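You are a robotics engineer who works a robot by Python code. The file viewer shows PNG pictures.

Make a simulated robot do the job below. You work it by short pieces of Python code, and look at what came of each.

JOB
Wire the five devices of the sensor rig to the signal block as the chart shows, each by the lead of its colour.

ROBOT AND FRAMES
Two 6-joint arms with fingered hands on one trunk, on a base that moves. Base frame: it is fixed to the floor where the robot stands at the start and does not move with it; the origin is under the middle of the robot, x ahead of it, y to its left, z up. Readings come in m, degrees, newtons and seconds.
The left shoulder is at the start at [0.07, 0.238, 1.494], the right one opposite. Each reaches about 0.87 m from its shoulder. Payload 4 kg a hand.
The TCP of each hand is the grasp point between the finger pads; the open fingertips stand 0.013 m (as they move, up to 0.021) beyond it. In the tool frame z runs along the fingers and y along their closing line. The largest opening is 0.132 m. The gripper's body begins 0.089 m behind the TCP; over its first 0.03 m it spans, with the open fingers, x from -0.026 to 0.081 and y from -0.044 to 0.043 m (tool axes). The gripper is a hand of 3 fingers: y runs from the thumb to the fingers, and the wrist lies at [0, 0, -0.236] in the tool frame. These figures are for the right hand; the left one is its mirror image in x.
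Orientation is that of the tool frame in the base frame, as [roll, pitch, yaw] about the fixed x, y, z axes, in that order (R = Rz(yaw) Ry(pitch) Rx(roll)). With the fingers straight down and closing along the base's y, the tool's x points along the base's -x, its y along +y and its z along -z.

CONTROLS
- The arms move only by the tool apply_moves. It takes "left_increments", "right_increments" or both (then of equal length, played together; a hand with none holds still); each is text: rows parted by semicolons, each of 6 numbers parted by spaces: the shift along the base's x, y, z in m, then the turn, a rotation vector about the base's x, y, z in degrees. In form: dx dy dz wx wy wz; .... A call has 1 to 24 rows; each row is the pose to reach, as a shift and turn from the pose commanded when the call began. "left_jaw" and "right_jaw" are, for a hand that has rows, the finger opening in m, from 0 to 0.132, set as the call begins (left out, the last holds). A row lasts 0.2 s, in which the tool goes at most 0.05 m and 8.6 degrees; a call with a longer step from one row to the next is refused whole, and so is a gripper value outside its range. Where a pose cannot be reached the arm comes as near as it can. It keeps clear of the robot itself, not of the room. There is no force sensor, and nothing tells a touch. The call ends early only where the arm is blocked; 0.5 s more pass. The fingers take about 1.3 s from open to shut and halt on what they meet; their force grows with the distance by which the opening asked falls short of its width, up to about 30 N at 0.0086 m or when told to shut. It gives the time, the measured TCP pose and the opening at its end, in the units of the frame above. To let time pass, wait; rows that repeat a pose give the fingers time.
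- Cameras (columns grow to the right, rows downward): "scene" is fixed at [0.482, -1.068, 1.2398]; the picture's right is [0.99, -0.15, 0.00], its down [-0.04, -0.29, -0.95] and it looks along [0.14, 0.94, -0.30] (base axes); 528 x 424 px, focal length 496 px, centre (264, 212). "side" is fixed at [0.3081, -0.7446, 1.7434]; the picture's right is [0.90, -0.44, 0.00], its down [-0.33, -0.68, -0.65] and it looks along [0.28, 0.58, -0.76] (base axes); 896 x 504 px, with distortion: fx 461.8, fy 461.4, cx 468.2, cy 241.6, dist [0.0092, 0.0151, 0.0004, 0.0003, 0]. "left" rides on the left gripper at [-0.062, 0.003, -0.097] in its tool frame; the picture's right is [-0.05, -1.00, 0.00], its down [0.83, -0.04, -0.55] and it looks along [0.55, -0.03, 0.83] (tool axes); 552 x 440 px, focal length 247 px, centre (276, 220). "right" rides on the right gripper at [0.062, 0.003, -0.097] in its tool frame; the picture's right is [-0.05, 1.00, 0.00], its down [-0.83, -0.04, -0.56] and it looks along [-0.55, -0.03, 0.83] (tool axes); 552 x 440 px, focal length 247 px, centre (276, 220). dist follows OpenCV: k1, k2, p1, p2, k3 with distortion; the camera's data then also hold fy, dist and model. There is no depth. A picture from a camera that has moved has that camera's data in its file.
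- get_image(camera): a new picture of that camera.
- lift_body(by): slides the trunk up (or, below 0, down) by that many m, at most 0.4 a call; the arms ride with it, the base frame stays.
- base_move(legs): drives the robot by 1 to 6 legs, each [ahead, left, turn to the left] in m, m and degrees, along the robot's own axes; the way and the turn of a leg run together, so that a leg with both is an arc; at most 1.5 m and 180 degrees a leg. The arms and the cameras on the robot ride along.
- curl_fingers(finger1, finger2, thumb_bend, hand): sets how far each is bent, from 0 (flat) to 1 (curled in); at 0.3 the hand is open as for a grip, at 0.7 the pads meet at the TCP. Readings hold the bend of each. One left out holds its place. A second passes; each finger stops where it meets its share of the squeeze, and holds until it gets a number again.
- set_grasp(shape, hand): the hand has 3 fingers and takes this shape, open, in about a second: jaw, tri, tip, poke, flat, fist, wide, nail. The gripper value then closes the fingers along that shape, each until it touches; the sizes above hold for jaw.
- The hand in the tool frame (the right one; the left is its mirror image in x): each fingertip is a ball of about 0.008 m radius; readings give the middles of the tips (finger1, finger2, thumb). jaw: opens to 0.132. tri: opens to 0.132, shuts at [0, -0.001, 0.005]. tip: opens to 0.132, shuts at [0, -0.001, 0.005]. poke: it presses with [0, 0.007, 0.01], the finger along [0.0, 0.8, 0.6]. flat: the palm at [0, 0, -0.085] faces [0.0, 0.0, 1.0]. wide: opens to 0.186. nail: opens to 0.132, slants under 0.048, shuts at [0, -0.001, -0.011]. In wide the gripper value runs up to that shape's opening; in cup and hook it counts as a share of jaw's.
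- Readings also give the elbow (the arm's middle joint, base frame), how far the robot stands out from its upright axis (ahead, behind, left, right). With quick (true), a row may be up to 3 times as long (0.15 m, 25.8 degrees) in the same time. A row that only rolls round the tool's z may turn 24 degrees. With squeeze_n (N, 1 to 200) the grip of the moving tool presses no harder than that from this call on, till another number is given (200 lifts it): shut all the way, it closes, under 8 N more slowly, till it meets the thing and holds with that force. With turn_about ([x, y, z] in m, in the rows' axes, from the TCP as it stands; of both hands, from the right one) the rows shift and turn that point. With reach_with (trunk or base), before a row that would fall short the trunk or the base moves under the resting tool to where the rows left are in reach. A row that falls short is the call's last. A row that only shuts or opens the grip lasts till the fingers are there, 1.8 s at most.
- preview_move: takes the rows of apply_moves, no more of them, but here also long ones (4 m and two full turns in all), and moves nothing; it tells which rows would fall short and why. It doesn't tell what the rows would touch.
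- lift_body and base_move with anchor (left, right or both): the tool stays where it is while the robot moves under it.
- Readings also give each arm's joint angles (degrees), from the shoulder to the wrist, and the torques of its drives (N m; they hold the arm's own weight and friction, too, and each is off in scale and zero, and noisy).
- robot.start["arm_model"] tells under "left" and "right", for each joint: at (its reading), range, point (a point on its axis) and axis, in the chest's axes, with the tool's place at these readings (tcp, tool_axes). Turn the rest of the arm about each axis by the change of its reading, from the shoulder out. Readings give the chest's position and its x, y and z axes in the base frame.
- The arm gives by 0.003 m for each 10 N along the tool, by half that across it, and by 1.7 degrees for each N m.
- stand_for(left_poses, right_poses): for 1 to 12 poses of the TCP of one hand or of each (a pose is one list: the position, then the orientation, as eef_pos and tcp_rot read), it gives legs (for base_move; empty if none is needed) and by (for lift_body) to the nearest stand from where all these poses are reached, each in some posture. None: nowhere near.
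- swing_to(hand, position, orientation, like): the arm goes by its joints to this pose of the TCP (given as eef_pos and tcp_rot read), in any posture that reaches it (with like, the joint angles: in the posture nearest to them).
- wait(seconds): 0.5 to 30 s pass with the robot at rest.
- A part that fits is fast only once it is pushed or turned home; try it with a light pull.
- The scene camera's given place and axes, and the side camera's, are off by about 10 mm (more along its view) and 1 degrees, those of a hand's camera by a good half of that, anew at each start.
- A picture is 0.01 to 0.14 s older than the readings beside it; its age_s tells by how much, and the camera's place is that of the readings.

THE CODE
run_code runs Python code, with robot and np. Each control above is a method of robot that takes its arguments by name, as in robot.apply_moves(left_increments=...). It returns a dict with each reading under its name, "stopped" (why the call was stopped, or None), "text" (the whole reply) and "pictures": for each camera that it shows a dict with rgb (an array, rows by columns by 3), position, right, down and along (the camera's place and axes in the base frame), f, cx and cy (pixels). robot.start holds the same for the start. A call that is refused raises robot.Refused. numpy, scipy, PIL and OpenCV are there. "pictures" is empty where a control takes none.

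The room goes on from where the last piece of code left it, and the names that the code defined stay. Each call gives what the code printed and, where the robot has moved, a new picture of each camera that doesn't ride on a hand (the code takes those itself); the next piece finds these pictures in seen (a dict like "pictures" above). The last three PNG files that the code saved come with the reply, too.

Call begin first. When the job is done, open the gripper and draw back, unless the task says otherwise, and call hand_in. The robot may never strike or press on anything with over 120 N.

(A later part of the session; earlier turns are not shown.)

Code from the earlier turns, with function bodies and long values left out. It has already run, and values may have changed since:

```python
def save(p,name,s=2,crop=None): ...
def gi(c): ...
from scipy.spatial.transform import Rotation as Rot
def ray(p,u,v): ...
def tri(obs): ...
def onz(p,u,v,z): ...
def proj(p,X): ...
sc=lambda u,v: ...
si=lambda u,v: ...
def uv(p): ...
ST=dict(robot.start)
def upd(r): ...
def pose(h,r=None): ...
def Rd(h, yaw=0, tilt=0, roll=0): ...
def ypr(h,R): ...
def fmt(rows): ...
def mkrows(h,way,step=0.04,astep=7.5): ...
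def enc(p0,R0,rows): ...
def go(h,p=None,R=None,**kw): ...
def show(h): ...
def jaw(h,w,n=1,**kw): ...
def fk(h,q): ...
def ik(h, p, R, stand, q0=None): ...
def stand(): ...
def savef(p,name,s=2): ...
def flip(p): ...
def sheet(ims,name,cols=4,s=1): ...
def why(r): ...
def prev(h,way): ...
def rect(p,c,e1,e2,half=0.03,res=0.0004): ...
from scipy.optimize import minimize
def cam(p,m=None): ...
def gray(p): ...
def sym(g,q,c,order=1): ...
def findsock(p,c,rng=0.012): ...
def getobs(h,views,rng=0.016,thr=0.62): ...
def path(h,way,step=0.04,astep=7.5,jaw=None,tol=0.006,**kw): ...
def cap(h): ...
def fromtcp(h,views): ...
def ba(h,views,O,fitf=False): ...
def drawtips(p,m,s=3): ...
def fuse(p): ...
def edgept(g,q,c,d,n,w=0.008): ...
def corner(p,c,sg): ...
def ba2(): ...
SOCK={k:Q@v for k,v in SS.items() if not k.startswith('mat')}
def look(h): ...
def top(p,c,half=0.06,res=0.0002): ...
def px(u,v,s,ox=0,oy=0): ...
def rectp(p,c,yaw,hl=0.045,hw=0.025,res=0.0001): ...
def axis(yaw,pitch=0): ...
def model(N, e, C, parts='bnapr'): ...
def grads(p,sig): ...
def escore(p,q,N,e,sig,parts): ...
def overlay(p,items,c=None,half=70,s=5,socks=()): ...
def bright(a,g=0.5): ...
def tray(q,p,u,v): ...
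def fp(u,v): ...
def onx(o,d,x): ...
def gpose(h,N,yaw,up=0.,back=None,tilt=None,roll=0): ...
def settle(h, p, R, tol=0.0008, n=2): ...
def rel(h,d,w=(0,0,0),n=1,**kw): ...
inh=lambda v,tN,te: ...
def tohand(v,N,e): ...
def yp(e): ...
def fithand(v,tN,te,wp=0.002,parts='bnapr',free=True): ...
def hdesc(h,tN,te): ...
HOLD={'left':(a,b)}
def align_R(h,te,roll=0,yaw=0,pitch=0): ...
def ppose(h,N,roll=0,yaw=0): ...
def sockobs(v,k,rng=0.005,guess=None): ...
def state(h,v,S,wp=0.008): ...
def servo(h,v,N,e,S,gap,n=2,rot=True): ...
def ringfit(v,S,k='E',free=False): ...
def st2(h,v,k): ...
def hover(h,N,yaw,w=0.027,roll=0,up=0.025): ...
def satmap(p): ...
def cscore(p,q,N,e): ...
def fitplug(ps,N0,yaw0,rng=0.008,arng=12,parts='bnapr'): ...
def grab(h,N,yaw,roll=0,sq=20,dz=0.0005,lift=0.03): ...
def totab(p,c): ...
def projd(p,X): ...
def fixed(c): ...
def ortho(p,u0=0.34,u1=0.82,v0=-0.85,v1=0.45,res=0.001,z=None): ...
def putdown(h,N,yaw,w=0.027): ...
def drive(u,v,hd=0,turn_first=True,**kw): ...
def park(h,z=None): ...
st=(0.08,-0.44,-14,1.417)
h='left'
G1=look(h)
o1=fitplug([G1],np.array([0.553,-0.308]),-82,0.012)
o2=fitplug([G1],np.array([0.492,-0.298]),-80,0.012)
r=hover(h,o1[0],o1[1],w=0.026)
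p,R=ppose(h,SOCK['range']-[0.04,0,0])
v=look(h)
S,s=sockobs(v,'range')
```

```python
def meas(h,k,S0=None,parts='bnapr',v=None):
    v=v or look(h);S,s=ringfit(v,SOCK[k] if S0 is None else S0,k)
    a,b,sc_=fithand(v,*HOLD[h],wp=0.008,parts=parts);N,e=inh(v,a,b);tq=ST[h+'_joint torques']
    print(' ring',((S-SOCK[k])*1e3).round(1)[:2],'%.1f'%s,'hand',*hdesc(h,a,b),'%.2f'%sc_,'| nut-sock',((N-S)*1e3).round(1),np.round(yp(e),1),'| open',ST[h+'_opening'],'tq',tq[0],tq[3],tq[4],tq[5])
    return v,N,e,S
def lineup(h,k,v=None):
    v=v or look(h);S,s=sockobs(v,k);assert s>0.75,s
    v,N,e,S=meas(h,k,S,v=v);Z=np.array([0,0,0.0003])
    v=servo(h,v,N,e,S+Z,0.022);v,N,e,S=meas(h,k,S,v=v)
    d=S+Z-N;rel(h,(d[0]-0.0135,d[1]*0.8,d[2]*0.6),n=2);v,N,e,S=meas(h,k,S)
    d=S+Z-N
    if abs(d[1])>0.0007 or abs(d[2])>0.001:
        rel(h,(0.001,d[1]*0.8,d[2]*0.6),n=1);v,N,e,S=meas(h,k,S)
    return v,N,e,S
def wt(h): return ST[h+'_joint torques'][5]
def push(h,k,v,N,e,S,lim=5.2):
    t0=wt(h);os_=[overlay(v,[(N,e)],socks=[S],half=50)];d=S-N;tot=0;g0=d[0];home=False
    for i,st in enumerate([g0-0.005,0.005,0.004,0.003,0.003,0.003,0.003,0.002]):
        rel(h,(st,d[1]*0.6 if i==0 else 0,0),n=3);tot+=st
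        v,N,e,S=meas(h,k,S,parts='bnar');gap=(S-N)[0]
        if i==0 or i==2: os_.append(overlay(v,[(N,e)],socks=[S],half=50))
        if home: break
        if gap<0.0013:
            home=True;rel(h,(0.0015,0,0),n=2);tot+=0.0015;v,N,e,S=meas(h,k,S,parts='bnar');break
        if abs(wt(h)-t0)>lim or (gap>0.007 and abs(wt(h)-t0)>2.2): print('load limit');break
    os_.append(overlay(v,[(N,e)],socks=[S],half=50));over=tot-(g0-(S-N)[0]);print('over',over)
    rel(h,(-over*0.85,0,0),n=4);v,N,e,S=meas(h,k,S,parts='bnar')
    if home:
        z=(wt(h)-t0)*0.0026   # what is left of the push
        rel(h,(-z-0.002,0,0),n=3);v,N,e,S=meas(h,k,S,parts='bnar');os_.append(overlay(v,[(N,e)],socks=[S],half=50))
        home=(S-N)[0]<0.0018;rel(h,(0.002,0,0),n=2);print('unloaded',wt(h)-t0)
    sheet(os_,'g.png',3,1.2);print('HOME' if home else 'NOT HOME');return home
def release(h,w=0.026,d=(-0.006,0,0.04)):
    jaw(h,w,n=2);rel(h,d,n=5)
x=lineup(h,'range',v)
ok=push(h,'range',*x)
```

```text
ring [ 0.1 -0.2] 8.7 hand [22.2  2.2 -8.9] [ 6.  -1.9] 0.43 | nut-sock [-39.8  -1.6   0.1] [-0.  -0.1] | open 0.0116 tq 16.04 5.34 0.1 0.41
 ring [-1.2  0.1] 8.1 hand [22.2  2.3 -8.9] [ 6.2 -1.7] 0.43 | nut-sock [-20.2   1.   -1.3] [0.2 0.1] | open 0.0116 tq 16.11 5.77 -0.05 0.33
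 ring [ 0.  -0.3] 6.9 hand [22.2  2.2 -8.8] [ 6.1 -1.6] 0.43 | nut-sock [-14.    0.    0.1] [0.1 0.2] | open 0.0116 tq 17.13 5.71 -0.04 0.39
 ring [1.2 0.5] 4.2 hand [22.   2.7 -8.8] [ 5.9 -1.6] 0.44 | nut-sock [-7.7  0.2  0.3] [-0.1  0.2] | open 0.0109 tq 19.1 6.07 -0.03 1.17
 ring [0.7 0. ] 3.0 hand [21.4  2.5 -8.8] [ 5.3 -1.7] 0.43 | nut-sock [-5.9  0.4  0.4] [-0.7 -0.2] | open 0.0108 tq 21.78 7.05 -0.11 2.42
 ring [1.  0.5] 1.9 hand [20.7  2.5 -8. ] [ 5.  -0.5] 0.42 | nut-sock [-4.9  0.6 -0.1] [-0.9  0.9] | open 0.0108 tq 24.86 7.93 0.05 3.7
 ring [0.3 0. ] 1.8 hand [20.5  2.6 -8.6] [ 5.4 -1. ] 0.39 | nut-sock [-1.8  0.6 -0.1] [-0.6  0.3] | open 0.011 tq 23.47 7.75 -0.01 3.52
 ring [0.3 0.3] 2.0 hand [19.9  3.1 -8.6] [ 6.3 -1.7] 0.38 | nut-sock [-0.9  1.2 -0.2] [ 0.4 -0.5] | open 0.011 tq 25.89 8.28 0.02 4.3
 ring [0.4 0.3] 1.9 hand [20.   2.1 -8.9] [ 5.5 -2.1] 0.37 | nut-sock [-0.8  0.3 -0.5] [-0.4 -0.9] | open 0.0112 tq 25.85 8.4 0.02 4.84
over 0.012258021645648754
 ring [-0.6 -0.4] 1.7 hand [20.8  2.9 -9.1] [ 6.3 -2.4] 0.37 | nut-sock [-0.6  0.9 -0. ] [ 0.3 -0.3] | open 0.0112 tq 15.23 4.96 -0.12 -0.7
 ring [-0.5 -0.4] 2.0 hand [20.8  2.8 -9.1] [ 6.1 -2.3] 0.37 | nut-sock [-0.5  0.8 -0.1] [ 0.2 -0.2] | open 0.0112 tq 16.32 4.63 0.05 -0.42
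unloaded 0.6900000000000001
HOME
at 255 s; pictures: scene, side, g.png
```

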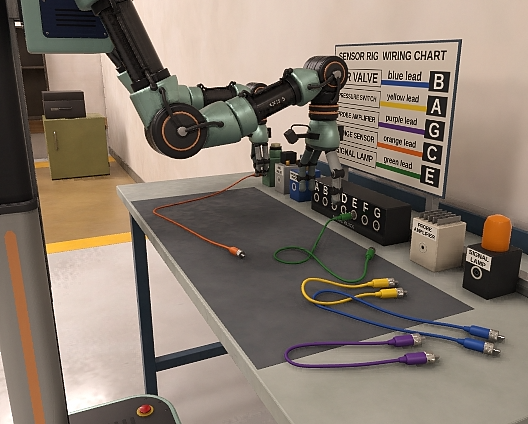

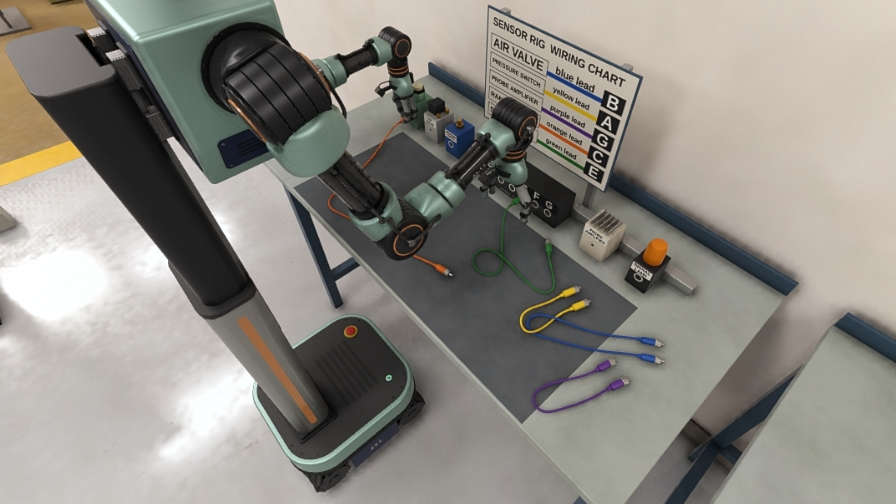

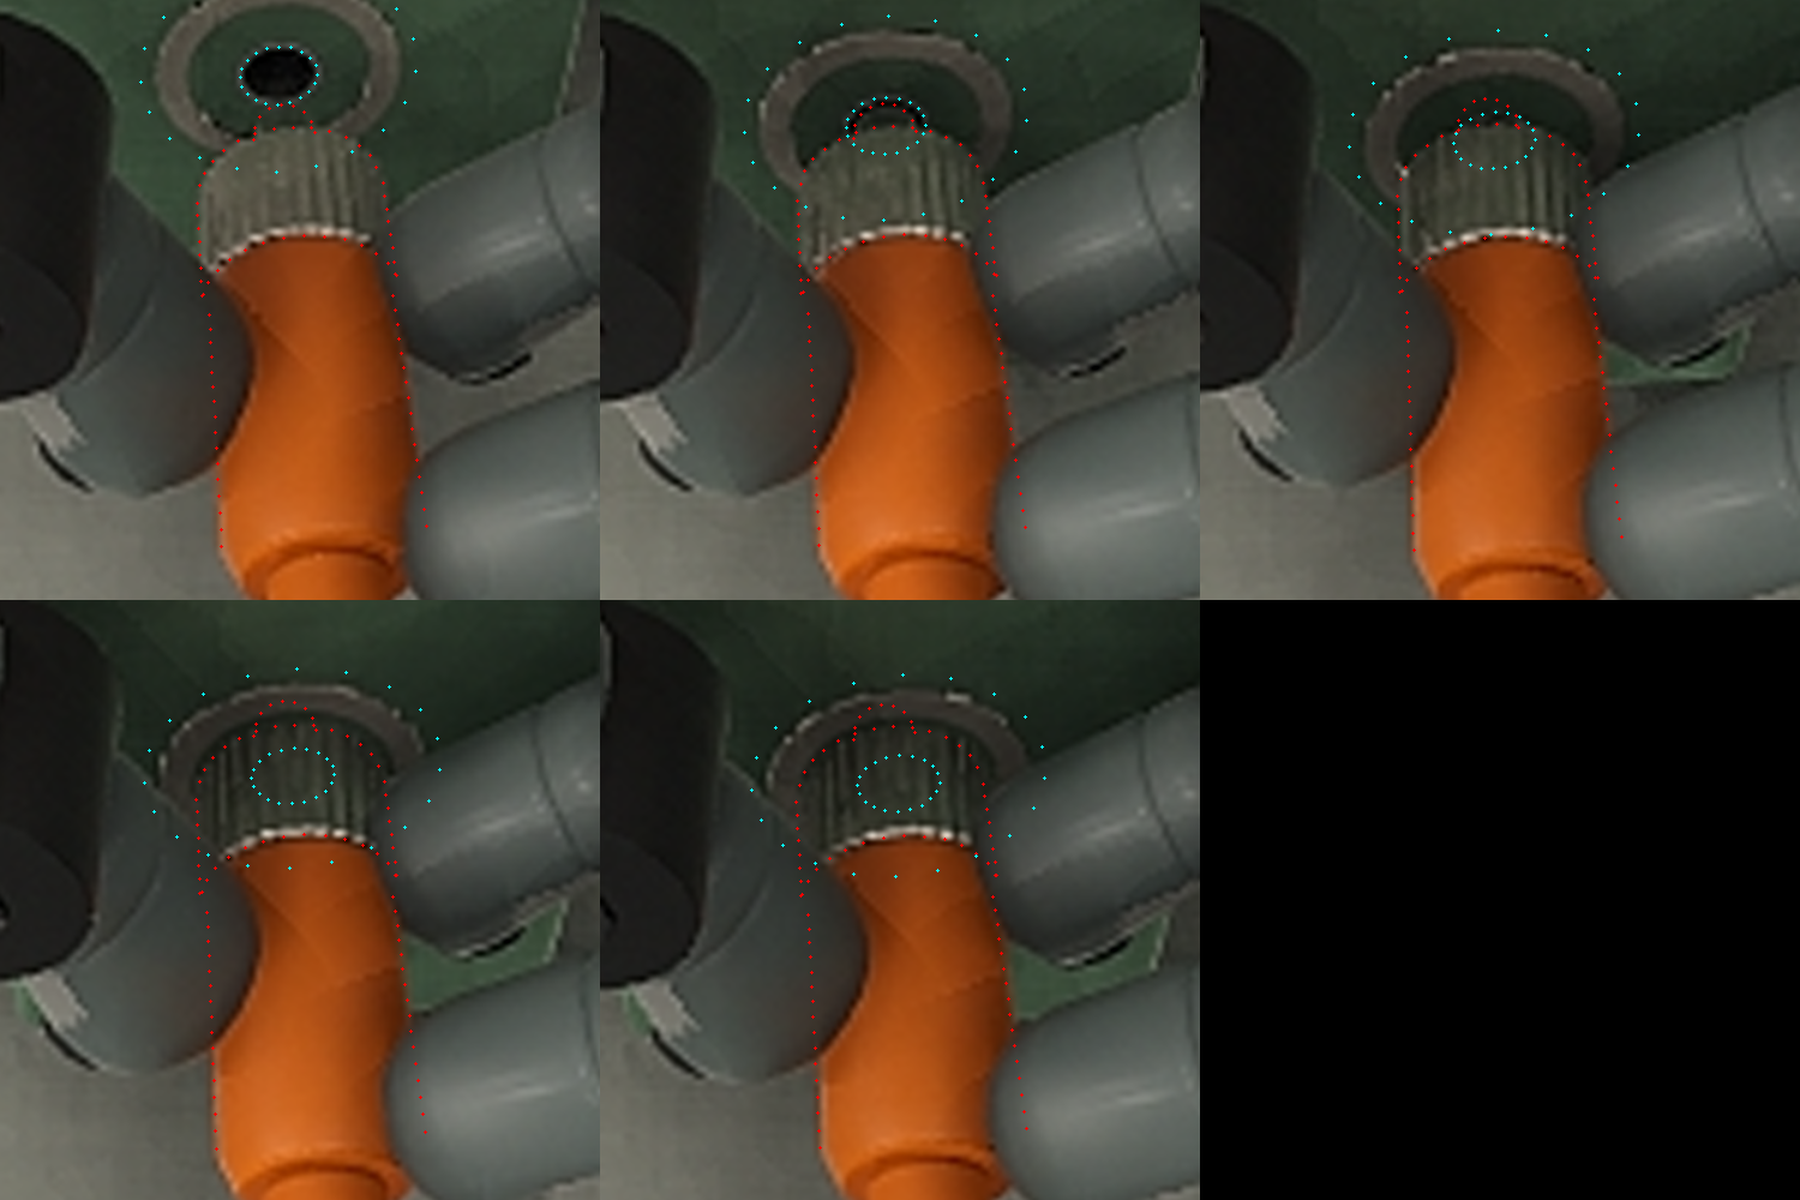

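```python
rel(h,(-0.001,0,0));release(h)
def seat(v,k,half=45,s=6):
    S,_=ringfit(v,SOCK[k],k);q=cam(v)
    f=lambda x:-escore(v,q,S+[x[0]*1e-3,0,0],axis(x[1],x[2]),0.7,'bnar')
    r=min((minimize(f,[g,0,0],method='Nelder-Mead',options=dict(initial_simplex=np.array([g,0,0])+np.vstack([np.zeros(3),np.diag([.6,1.5,1.5])]))) for g in(0,-1.5,-3)),key=lambda r:r.fun)
    print(k,'seat: gap %.1f mm yaw %.1f pitch %.1f score %.2f'%(-r.x[0],r.x[1],r.x[2],-r.fun),((S-SOCK[k])*1e3).round(1))
    return overlay(v,[(S+[r.x[0]*1e-3,0,0],axis(*r.x[1:]))],half=half,s=s,socks=[S])
go(h,(0.745,0.227,0.95),Rd(h,0,3),jaw=0.07);va=look(h)
go(h,(0.72,0.23,0.965),Rd(h,-55,0));vb=look(h)
sheet([seat(va,'range'),seat(vb,'range')],'l.png',2,1.5);park(h)
```

```text
range seat: gap -1.3 mm yaw -0.7 pitch 6.4 score 0.64 [ 0.1 -0.5  0. ]
range seat: gap 0.7 mm yaw -2.7 pitch -1.2 score 0.58 [ 0.7 -0.6  0. ]
at 264 s; pictures: scene, side, l.png
```

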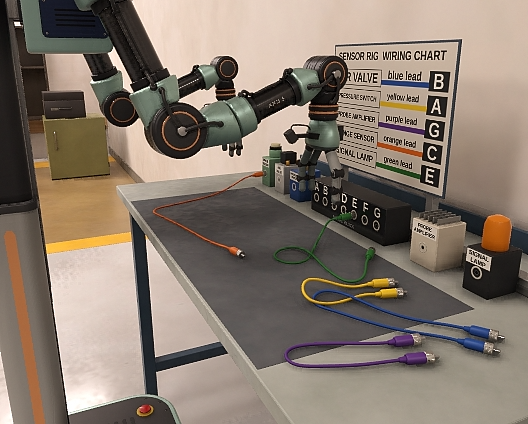

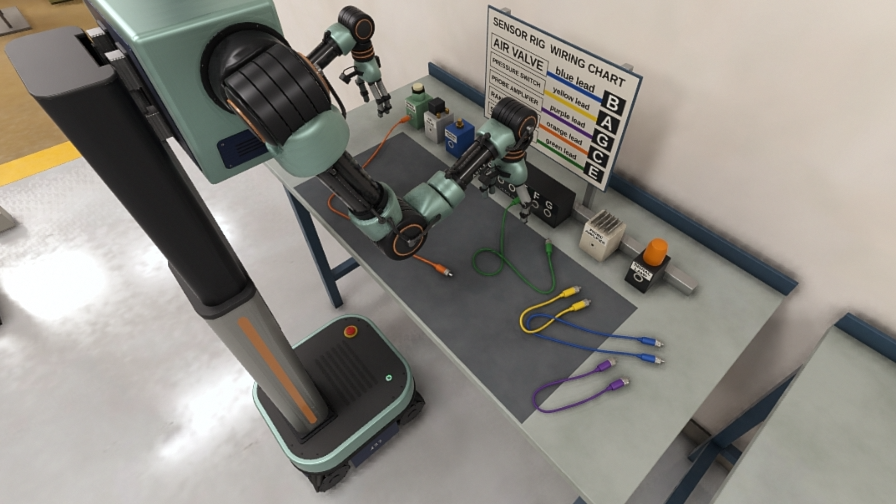

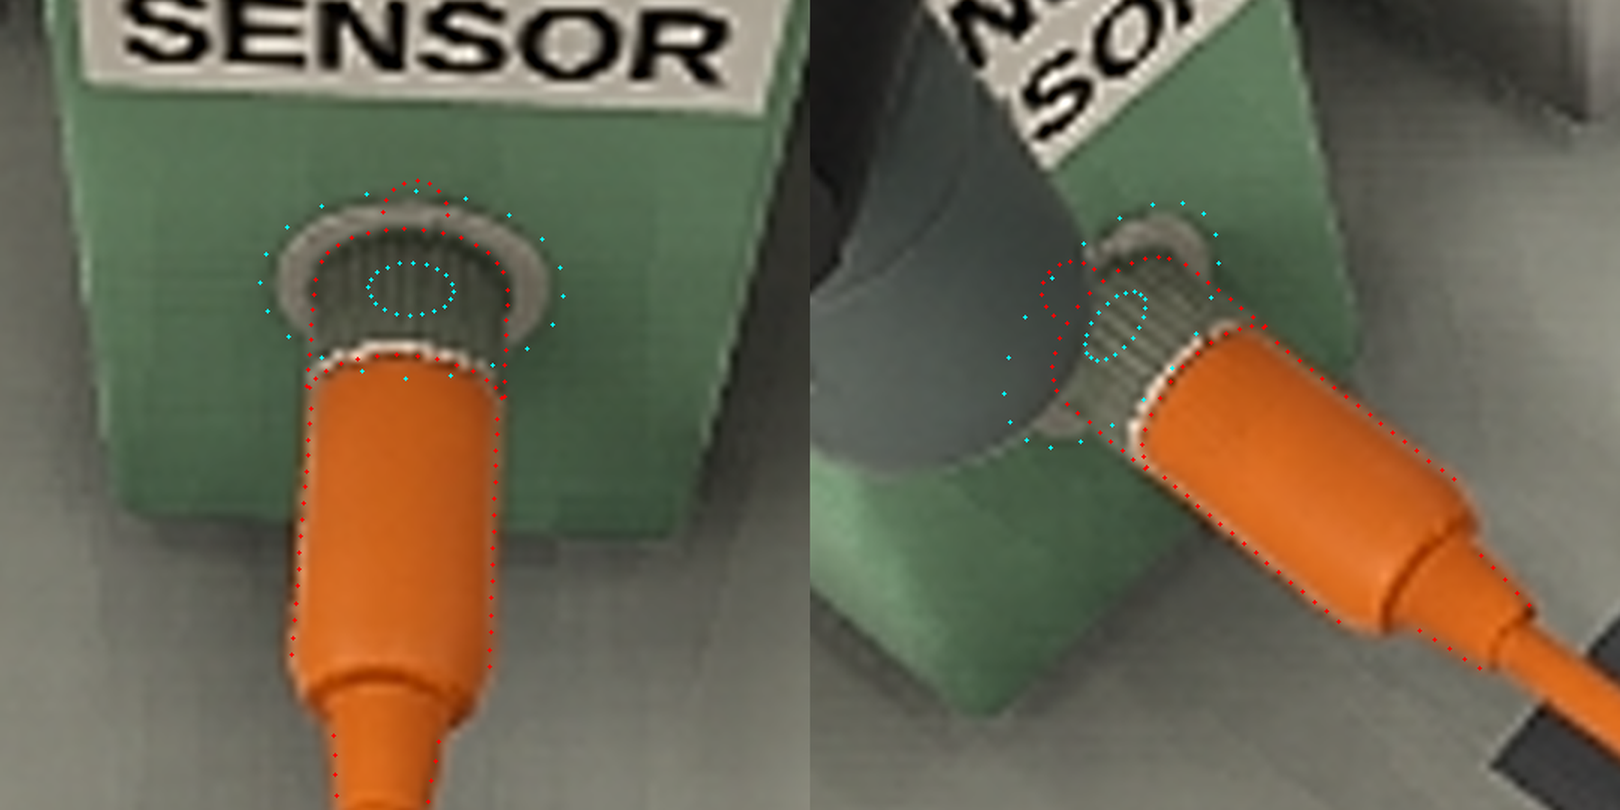

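```python
BACK=0.0235
drive(0.03,-0.43,-14,False)
go(h,(0.485,-0.245,0.93),Rd(h,-78,3),jaw=0.08);G1=look(h);show(h)
o2=fitplug([G1],o2[0],o2[1],0.012);print(o2)
save(overlay(G1,[(o2[0],axis(o2[1]))],half=130,s=3),'l.png',1)
if o2[2]>0.5:
    r=hover(h,o2[0],o2[1],w=0.028)
    if r and r[2]>0.3: v=grab(h,r[0],r[1],sq=26)
```

```text
stand [  0.0299  -0.4253 -14.8422   1.4168]
left [ 0.4836 -0.2452  0.9296] [-77.9   2.7  -0.1] open 0.0784 q [-4.0, 15.8, 0.0, 110.9, 18.8, -104.6, -146.9] t 270.8
(array([ 0.4933, -0.2967,  0.8574]), np.float64(-78.37606286396233), np.float64(0.708777977803899))
hover fit [ 0.4925 -0.2975  0.8574] -78.7 0.68
low fit [ 0.4932 -0.297   0.8574] -78.6 0.66 [8.76, 1.21, -0.63, 5.56, 0.02, 0.37, -0.29]
down err [ 0.8 -0.5  1.7] plug (array([23.6, -0.3, -9. ]), array([ 0.4, -2.1])) 0.65 [8.08, 0.83, -0.39, 4.14, 0.18, 0.56, -0.26]
shut (array([23.3,  1.6, -8.3]), array([ 3.5, -1. ])) 0.51 0.0114 [[-0.0126, 0.0133, 0.0052], [0.0122, 0.0118, 0.0054], [-0.0002, -0.0131, 0.0034]]
lifted (array([23.4,  1.6, -8.4]), array([ 3.6, -0.5])) 0.46 0.0114 [[-0.0126, 0.0133, 0.0052], [0.0122, 0.0118, 0.0054], [-0.0002, -0.0131, 0.0034]]
at 279 s; pictures: scene, side, l.png, g.png
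```

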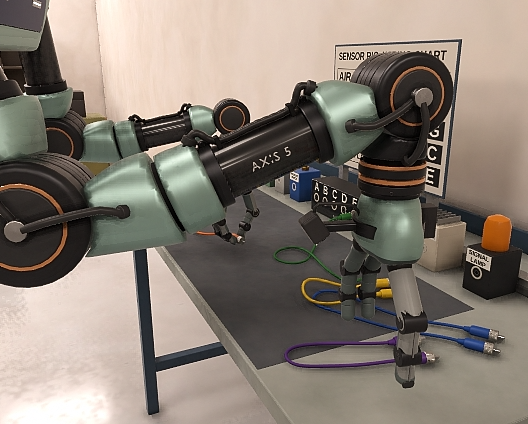

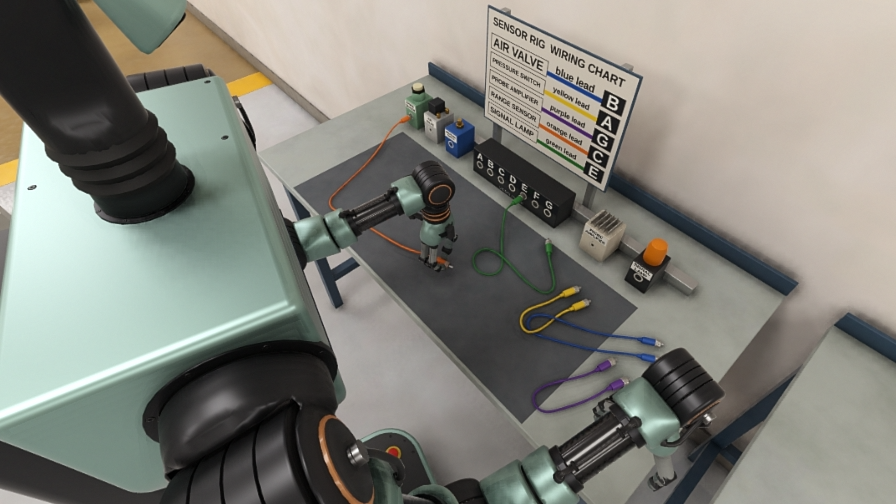

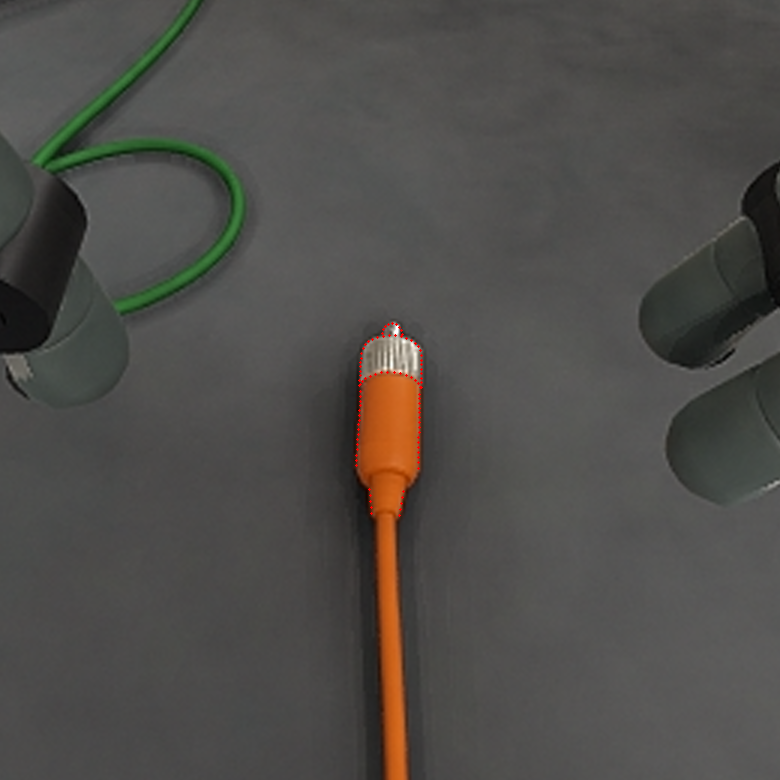

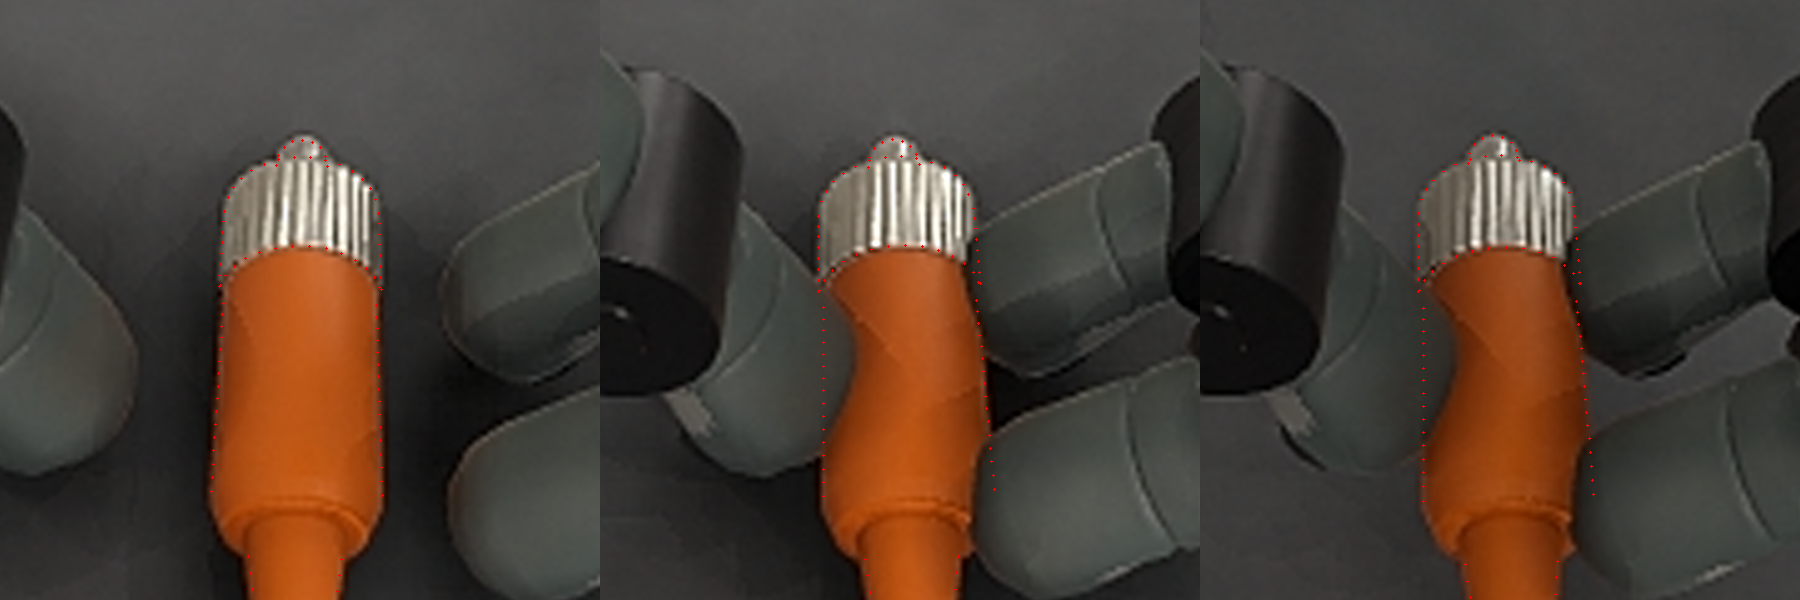

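```python
go(h,(0.60,-0.22,0.93),Rd(h,-45,3),step=0.025)
drive(0.14,-0.42,0,anchor='left')
go(h,(0.66,-0.18,0.92),Rd(h,-15,3),step=0.025)
drive(0.19,-0.42,0)
p,R=ppose(h,SOCK['C']-[0.04,0,0]);go(h,p,R,step=0.02);v=look(h)
save(flip(v),'l.png',2)
x=lineup(h,'C',v);save(overlay(x[0],[x[1:3]],socks=[x[3]]),'l2.png',1)
```

```text
stand [ 0.1375 -0.4211  0.6578  1.4163]
stand [ 0.1887 -0.4223  0.5578  1.4173]
 ring [0.6 0.2] 10.9 hand [23.1  1.8 -8.3] [3.8 0.7] 0.43 | nut-sock [-40.2   0.9   2.6] [0.1 1.2] | open 0.0106 tq 15.35 5.74 0.0 0.3
 ring [ 0.4 -0.6] 10.4 hand [23.2  1.7 -8.9] [ 3.4 -1.2] 0.45 | nut-sock [-23.   -0.4  -1.2] [-0.3 -1.7] | open 0.0106 tq 17.35 5.91 -0.08 0.3
 ring [-1.2 -0.7] 8.7 hand [23.3  2.1 -8.7] [ 4.2 -0.9] 0.40 | nut-sock [-12.7   0.4  -0.6] [ 0.5 -1.5] | open 0.0106 tq 18.33 5.39 0.02 0.39
at 294 s; pictures: scene, side, l.png, l2.png
```

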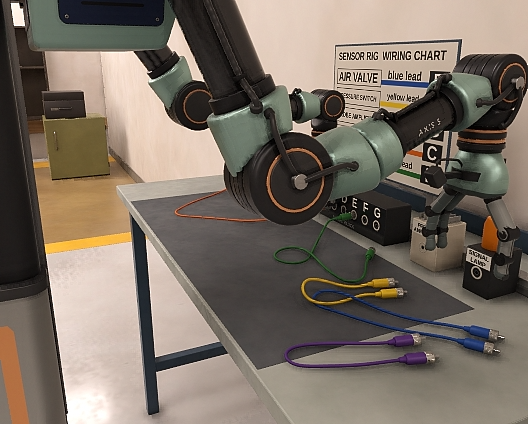

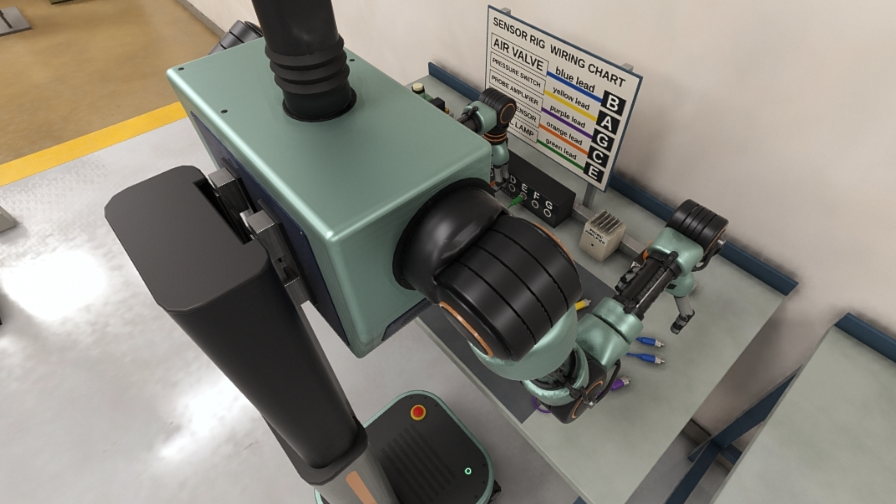

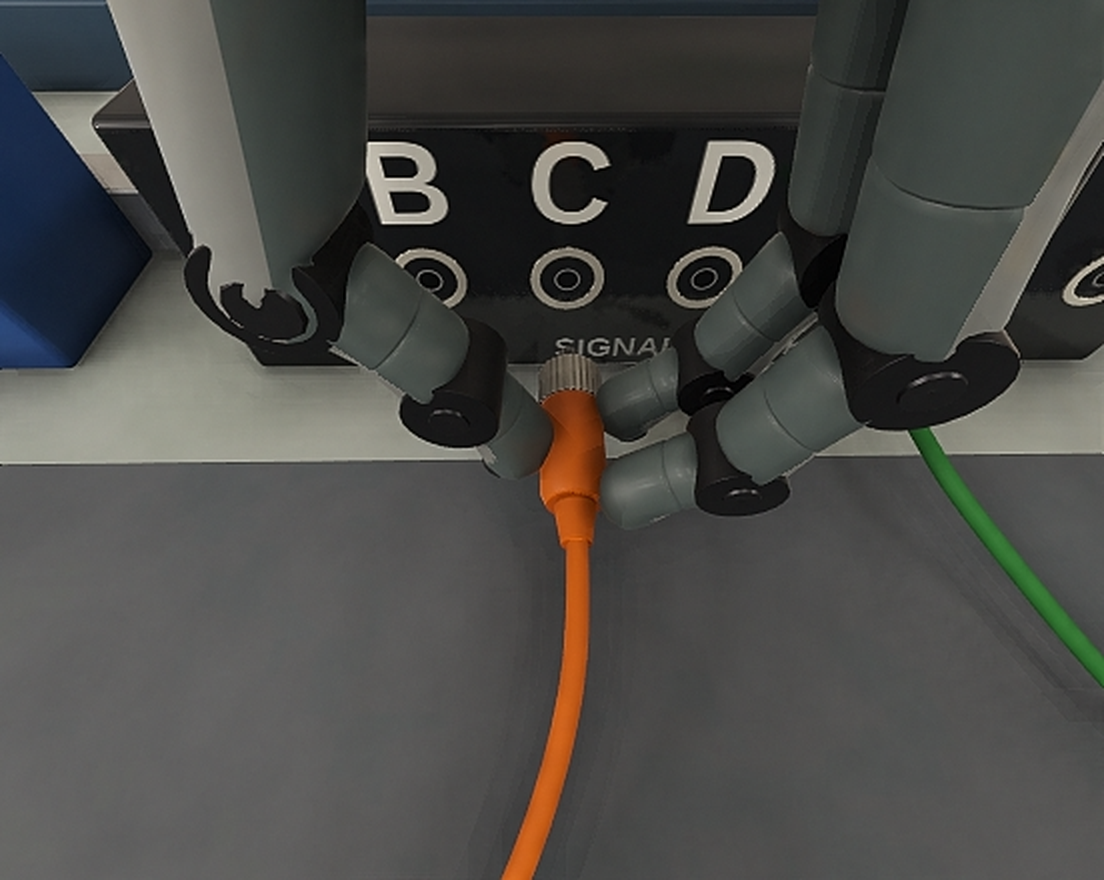

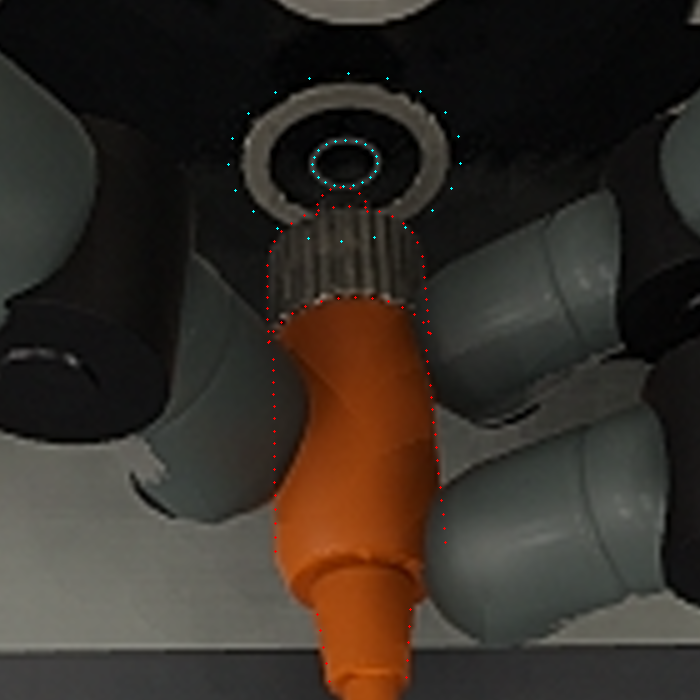

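```python
rel(h,(-0.0005,-0.0003,0),(0,-2.2,0));x=meas(h,'C');print(ypr(h,x[0]['tR']))
d=x[3]-x[1]
if abs(d[2]+0.0003)>0.001: rel(h,(0,0,(d[2]+0.0003)*0.7));x=meas(h,'C')
ok=push(h,'C',*x)
```

```text
ring [ 0.7 -0.8] 8.2 hand [23.2  2.1 -8.5] [ 4.1 -0.3] 0.41 | nut-sock [-14.7   0.    1.6] [0.5 1.5] | open 0.0106 tq 17.42 5.92 -0.02 0.35
[-3.6843  1.7645  0.0726]
 ring [ 0.4 -0.7] 8.4 hand [23.3  2.1 -8.6] [ 4.2 -0.4] 0.41 | nut-sock [-13.1  -0.1   0.1] [0.6 1.4] | open 0.0106 tq 17.13 5.7 -0.02 0.41
 ring [0.6 0.4] 7.8 hand [23.   2.1 -8.4] [ 3.8 -0.3] 0.43 | nut-sock [-7.3  0.2 -0.2] [0.1 1.3] | open 0.0107 tq 19.18 6.18 -0.11 1.15
 ring [-0.3  0.1] 6.9 hand [22.6  2.1 -8.2] [3.7 0.1] 0.43 | nut-sock [-4.5  0.1 -0.3] [-0.   1.4] | open 0.0107 tq 22.81 7.08 0.03 2.81
 ring [-0.5 -0. ] 7.0 hand [22.6  1.9 -7.8] [3.3 0.9] 0.44 | nut-sock [-2.7  0.  -1.2] [-0.4  2.2] | open 0.0107 tq 24.39 7.63 0.03 3.65
 ring [-0.1 -0.1] 5.4 hand [22.3  2.4 -7.3] [4.1 1.5] 0.42 | nut-sock [0.7 0.4 0.1] [0.5 2.7] | open 0.0107 tq 24.09 7.84 0.13 3.46
 ring [-0.1 -0.1] 5.1 hand [22.3  2.4 -7.4] [4.2 1.6] 0.42 | nut-sock [ 1.   0.4 -0.1] [0.5 2.7] | open 0.0107 tq 25.46 7.82 0.13 4.12
over 0.007505500504815403
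 ring [ 0.2 -0.5] 5.2 hand [23.   2.3 -7.6] [4.1 1.4] 0.42 | nut-sock [1.1 0.2 0.2] [0.4 3.1] | open 0.0107 tq 19.22 6.69 0.01 1.21
 ring [ 0.6 -0.1] 4.9 hand [23.3  2.6 -7.9] [4.7 0.8] 0.41 | nut-sock [0.4 0.4 0.8] [1.1 2.8] | open 0.0104 tq 15.73 4.7 0.16 -0.73
unloaded -0.62
HOME
at 306 s; pictures: scene, side, g.png
```

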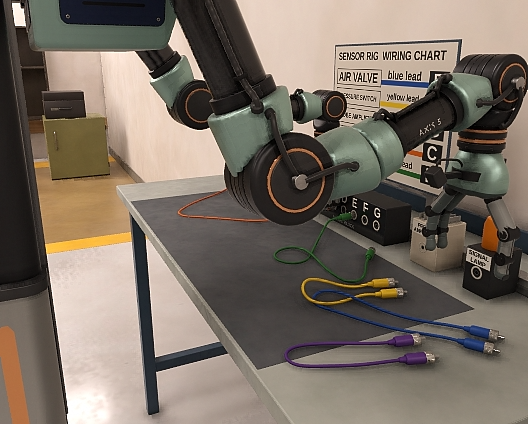

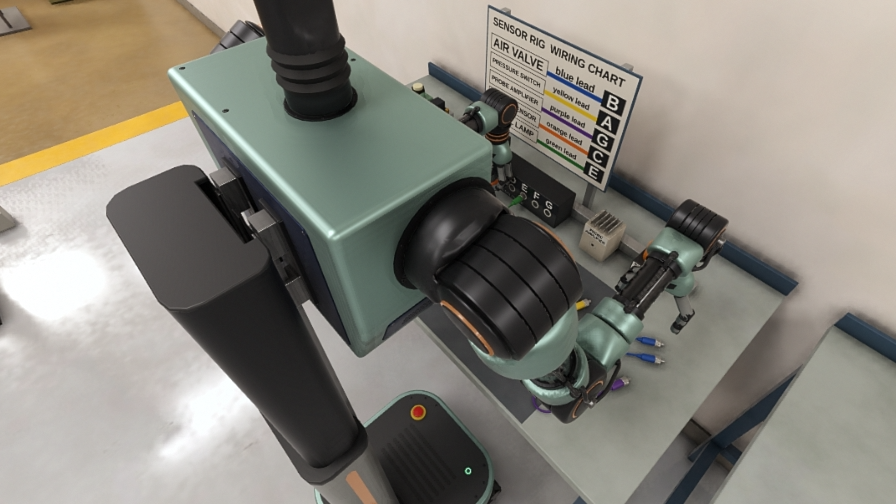

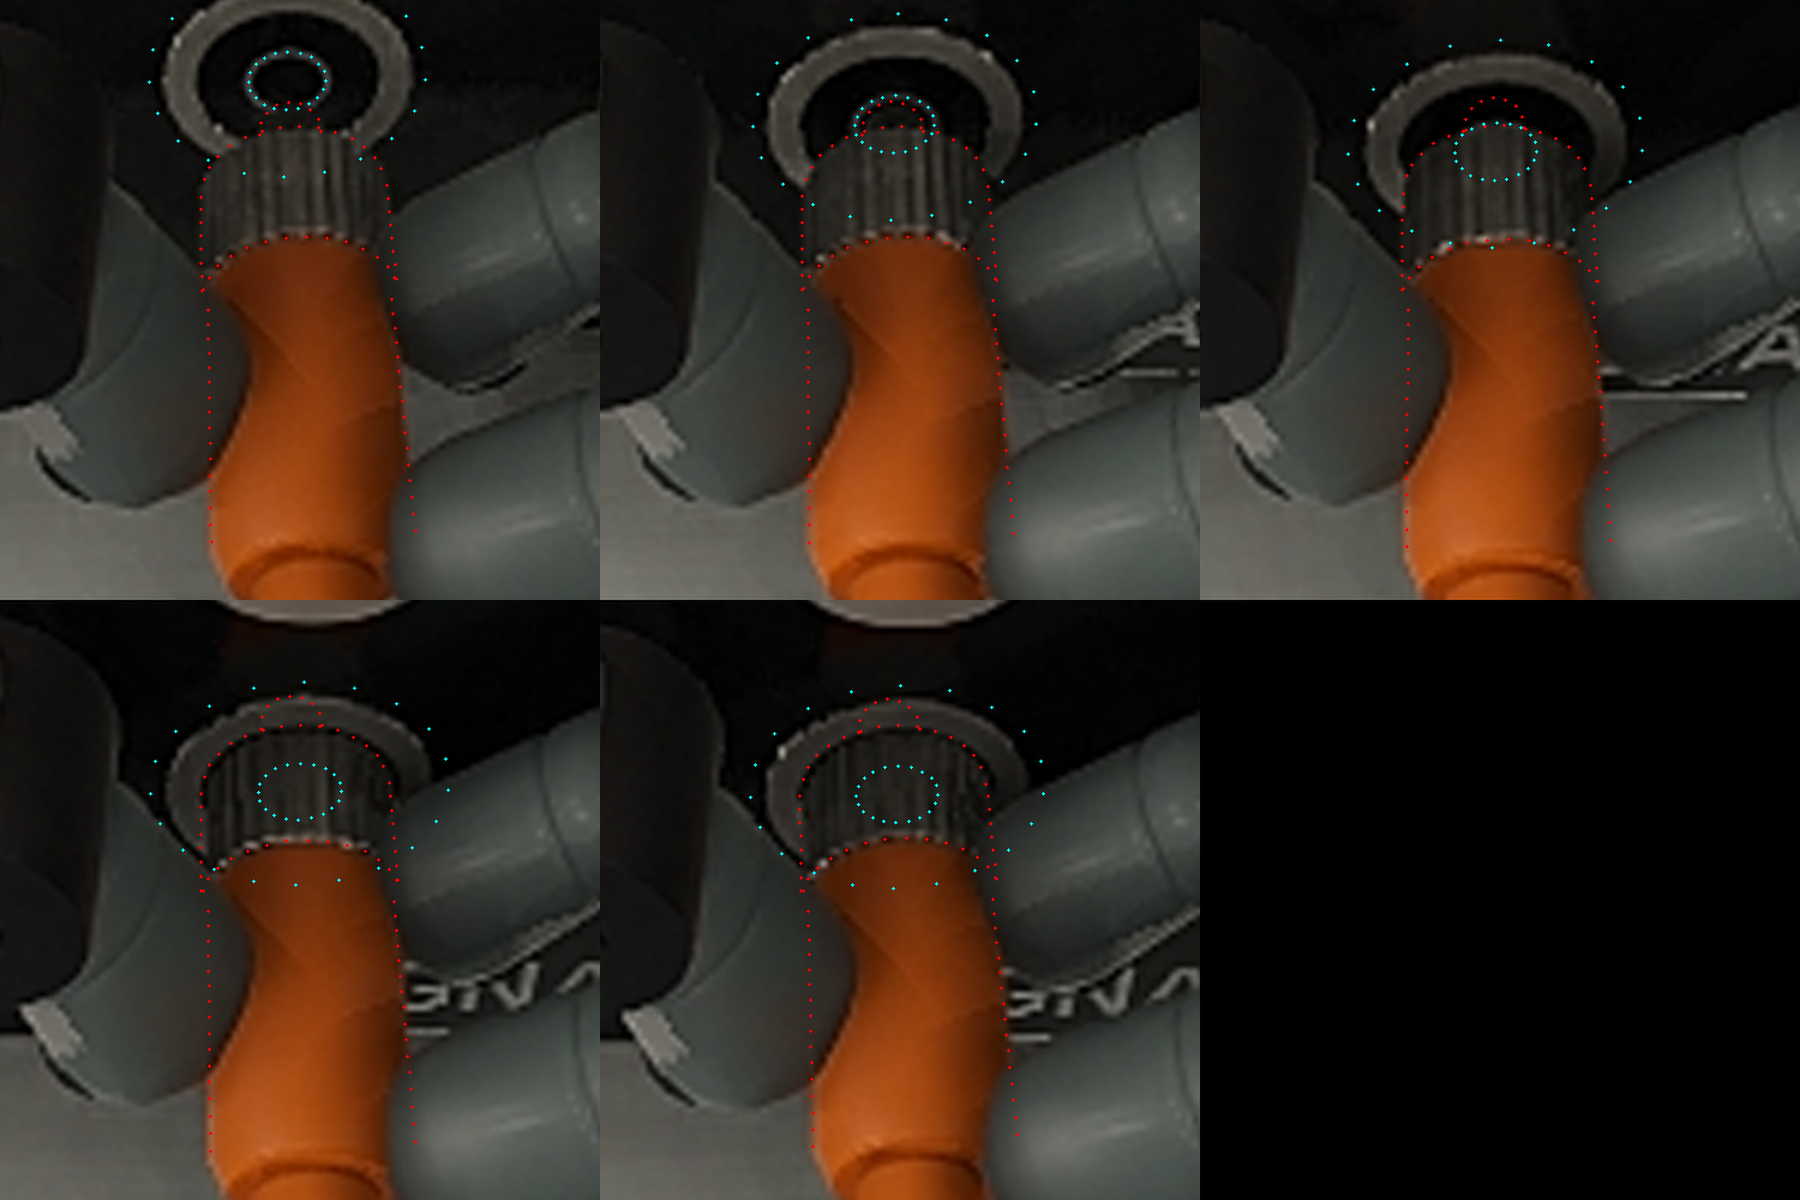

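```python
rel(h,(0.001,0,0));release(h)
go(h,(0.735,-0.19,0.955),Rd(h,0,3),jaw=0.09);va=look(h)
sheet([seat(va,'C'),seat(va,'E')],'l.png',2,1.3);park(h)
for st,p,y,t in [((0.12,-0.53,-27,1.417),(0.665,-0.525,0.865),-15,2.5),((0.12,-0.53,-27,1.494),(0.66,-0.52,1.04),-20,20),((0.0,-0.52,-27,1.494),(0.56,-0.51,1.10),-25,30),((0.0,-0.52,-27,1.494),(0.58,-0.52,1.28),-25,60),((0.0,-0.2,0,1.494),(0.58,0.06,1.28),0,60)]:
    print(ik(h,p,Rd(h,y,t),st))
drive(0.12,-0.44,0);drive(0.11,-0.52,-27)
go(h,(0.64,-0.52,0.93),Rd(h,-15,3),jaw=0.09);G1=look(h)
y1=fitplug([G1],np.array([0.686,-0.531]),-15,0.008);y2=fitplug([G1],np.array([0.674,-0.568]),-15,0.008);print(y1,y2)
save(overlay(G1,[(g[0],axis(g[1])) for g in(y1,y2)],half=130,s=3),'l2.png',1)
```

```text
C seat: gap -1.7 mm yaw -0.2 pitch 7.4 score 0.69 [-1.1  0.2  0. ]
E seat: gap -1.1 mm yaw 2.0 pitch 3.8 score 0.49 [-1.4  0.7  0. ]
(array([ 11.,   2.,   0.,  83.,   1., -92., -78.]), np.float64(0.0), array([ 0.37, -0.38,  1.11]))
(array([ -1.,   1.,   0., 112.,  -1., -92., -83.]), np.float64(0.0), array([ 0.31, -0.35,  1.17]))
(array([ -2.,   6.,   0., 121.,   4., -90., -85.]), np.float64(0.0), array([ 0.2 , -0.32,  1.17]))
(array([ -2.,  10.,   0., 142.,   3., -80., -80.]), np.float64(0.0), array([ 0.21, -0.29,  1.18]))
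(array([  8.,   8.,   0., 130.,   5., -78., -85.]), np.float64(0.0), array([0.14, 0.09, 1.18]))
stand [ 0.1223 -0.4388  0.3578  1.4157]
stand [  0.1064  -0.5239 -26.9422   1.4166]
(array([ 0.6857, -0.5295,  0.8574]), np.float64(-18.210263941933178), np.float64(0.7409507491852004)) (array([ 0.6731, -0.5675,  0.8574]), np.float64(-18.439791734632053), np.float64(0.7294910593340892))
at 319 s; pictures: scene, side, l.png, l2.png
```

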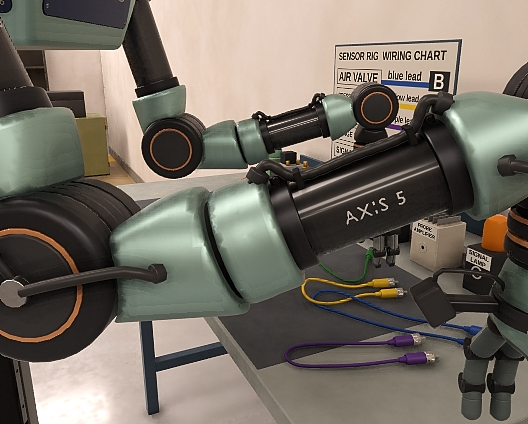

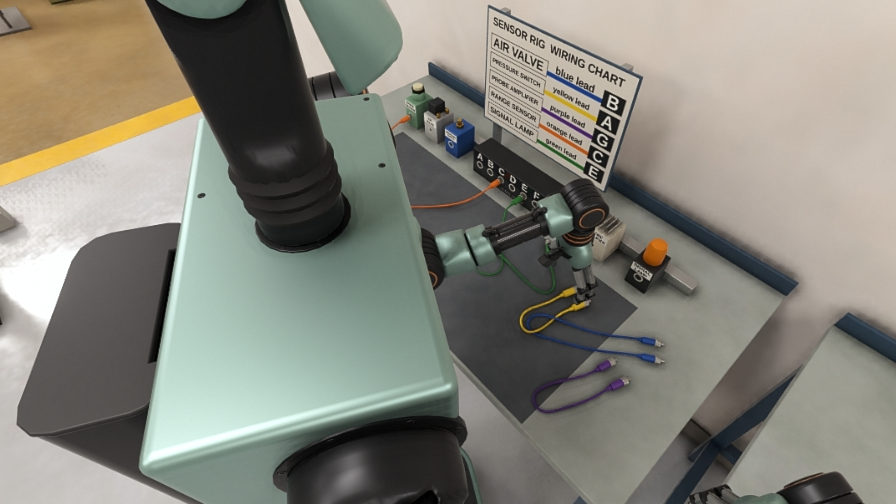

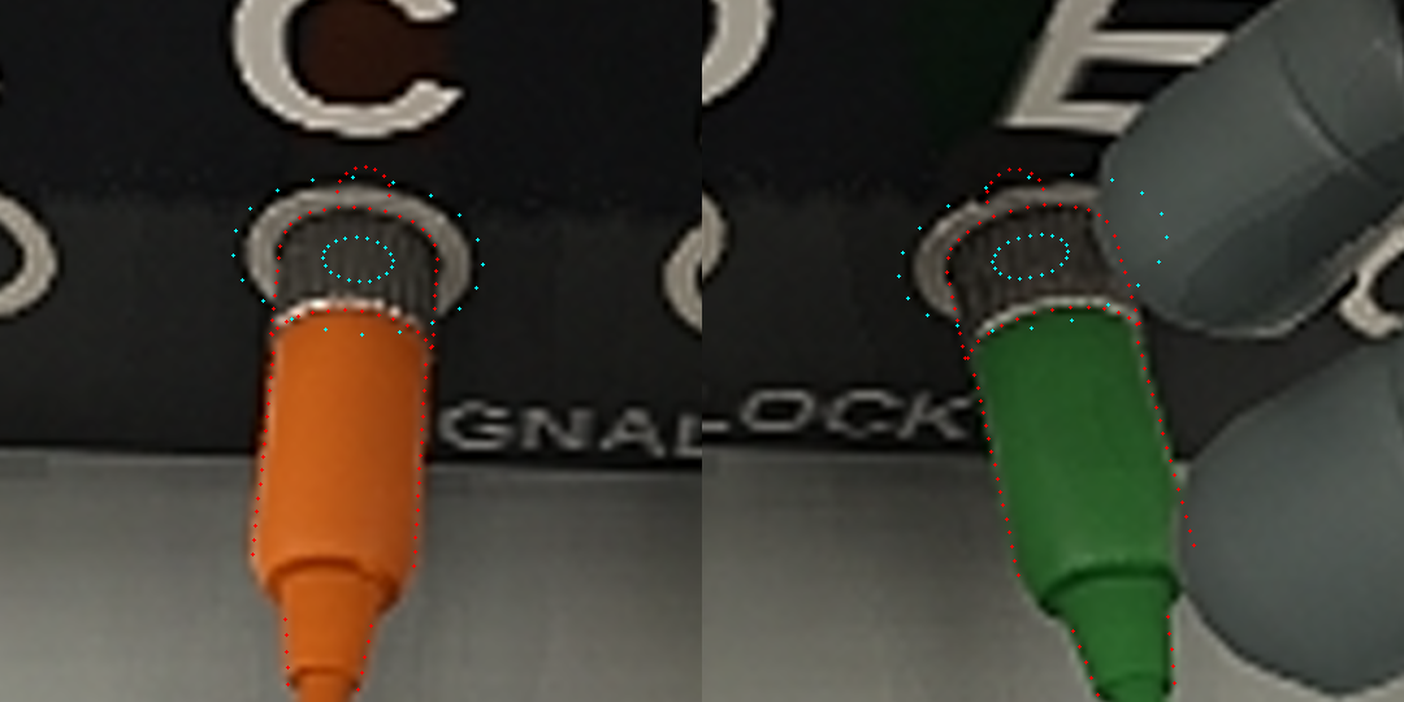

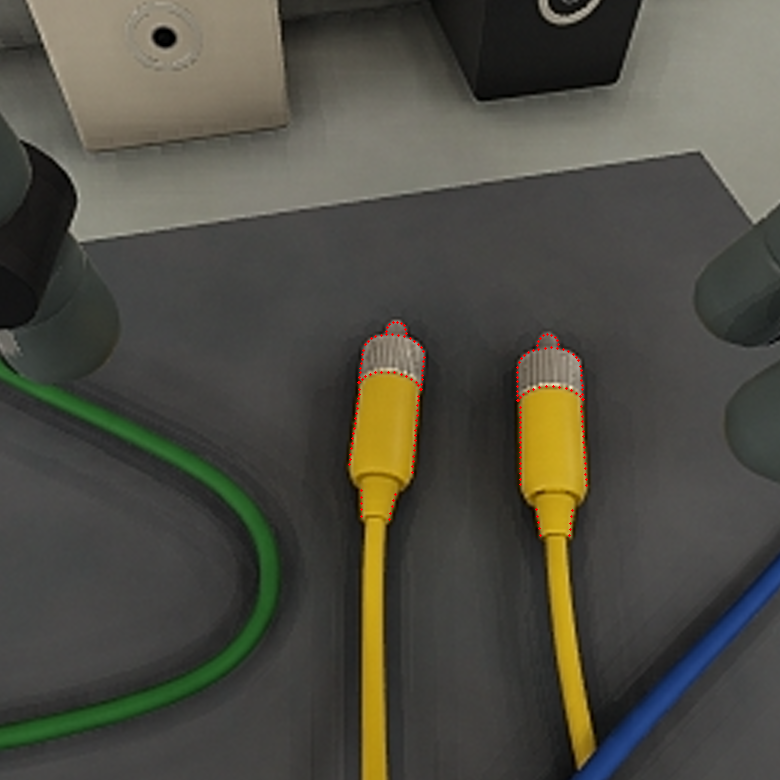

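```python
r=hover(h,y1[0],y1[1],w=0.0245)
if r and r[2]>0.3: v=grab(h,r[0],r[1],sq=26)
```

```text
hover fit [ 0.6864 -0.5297  0.8574] -18.4 0.72
low fit [ 0.6854 -0.5297  0.8574] -18.1 0.7 [13.9, -0.01, -0.47, 5.55, -0.06, 0.38, -0.27]
down err [1.5 0.5 1.4] plug (array([22.5,  0.2, -8.8]), array([ 0. , -2.6])) 0.71 [12.57, 0.7, -0.75, 5.21, -0.06, 0.38, -0.31]
shut (array([22.4,  0.7, -8.1]), array([ 1.9, -1.6])) 0.51 0.0106 [[-0.0112, 0.0123, 0.0046], [0.0127, 0.0123, 0.0047], [-0.0003, -0.0138, 0.0037]]
lifted (array([22.6,  0.7, -8.3]), array([ 1.7, -1.3])) 0.45 0.0106 [[-0.0112, 0.0123, 0.0046], [0.0127, 0.0123, 0.0047], [-0.0003, -0.0138, 0.0037]]
at 327 s; pictures: scene, side, g.png
```

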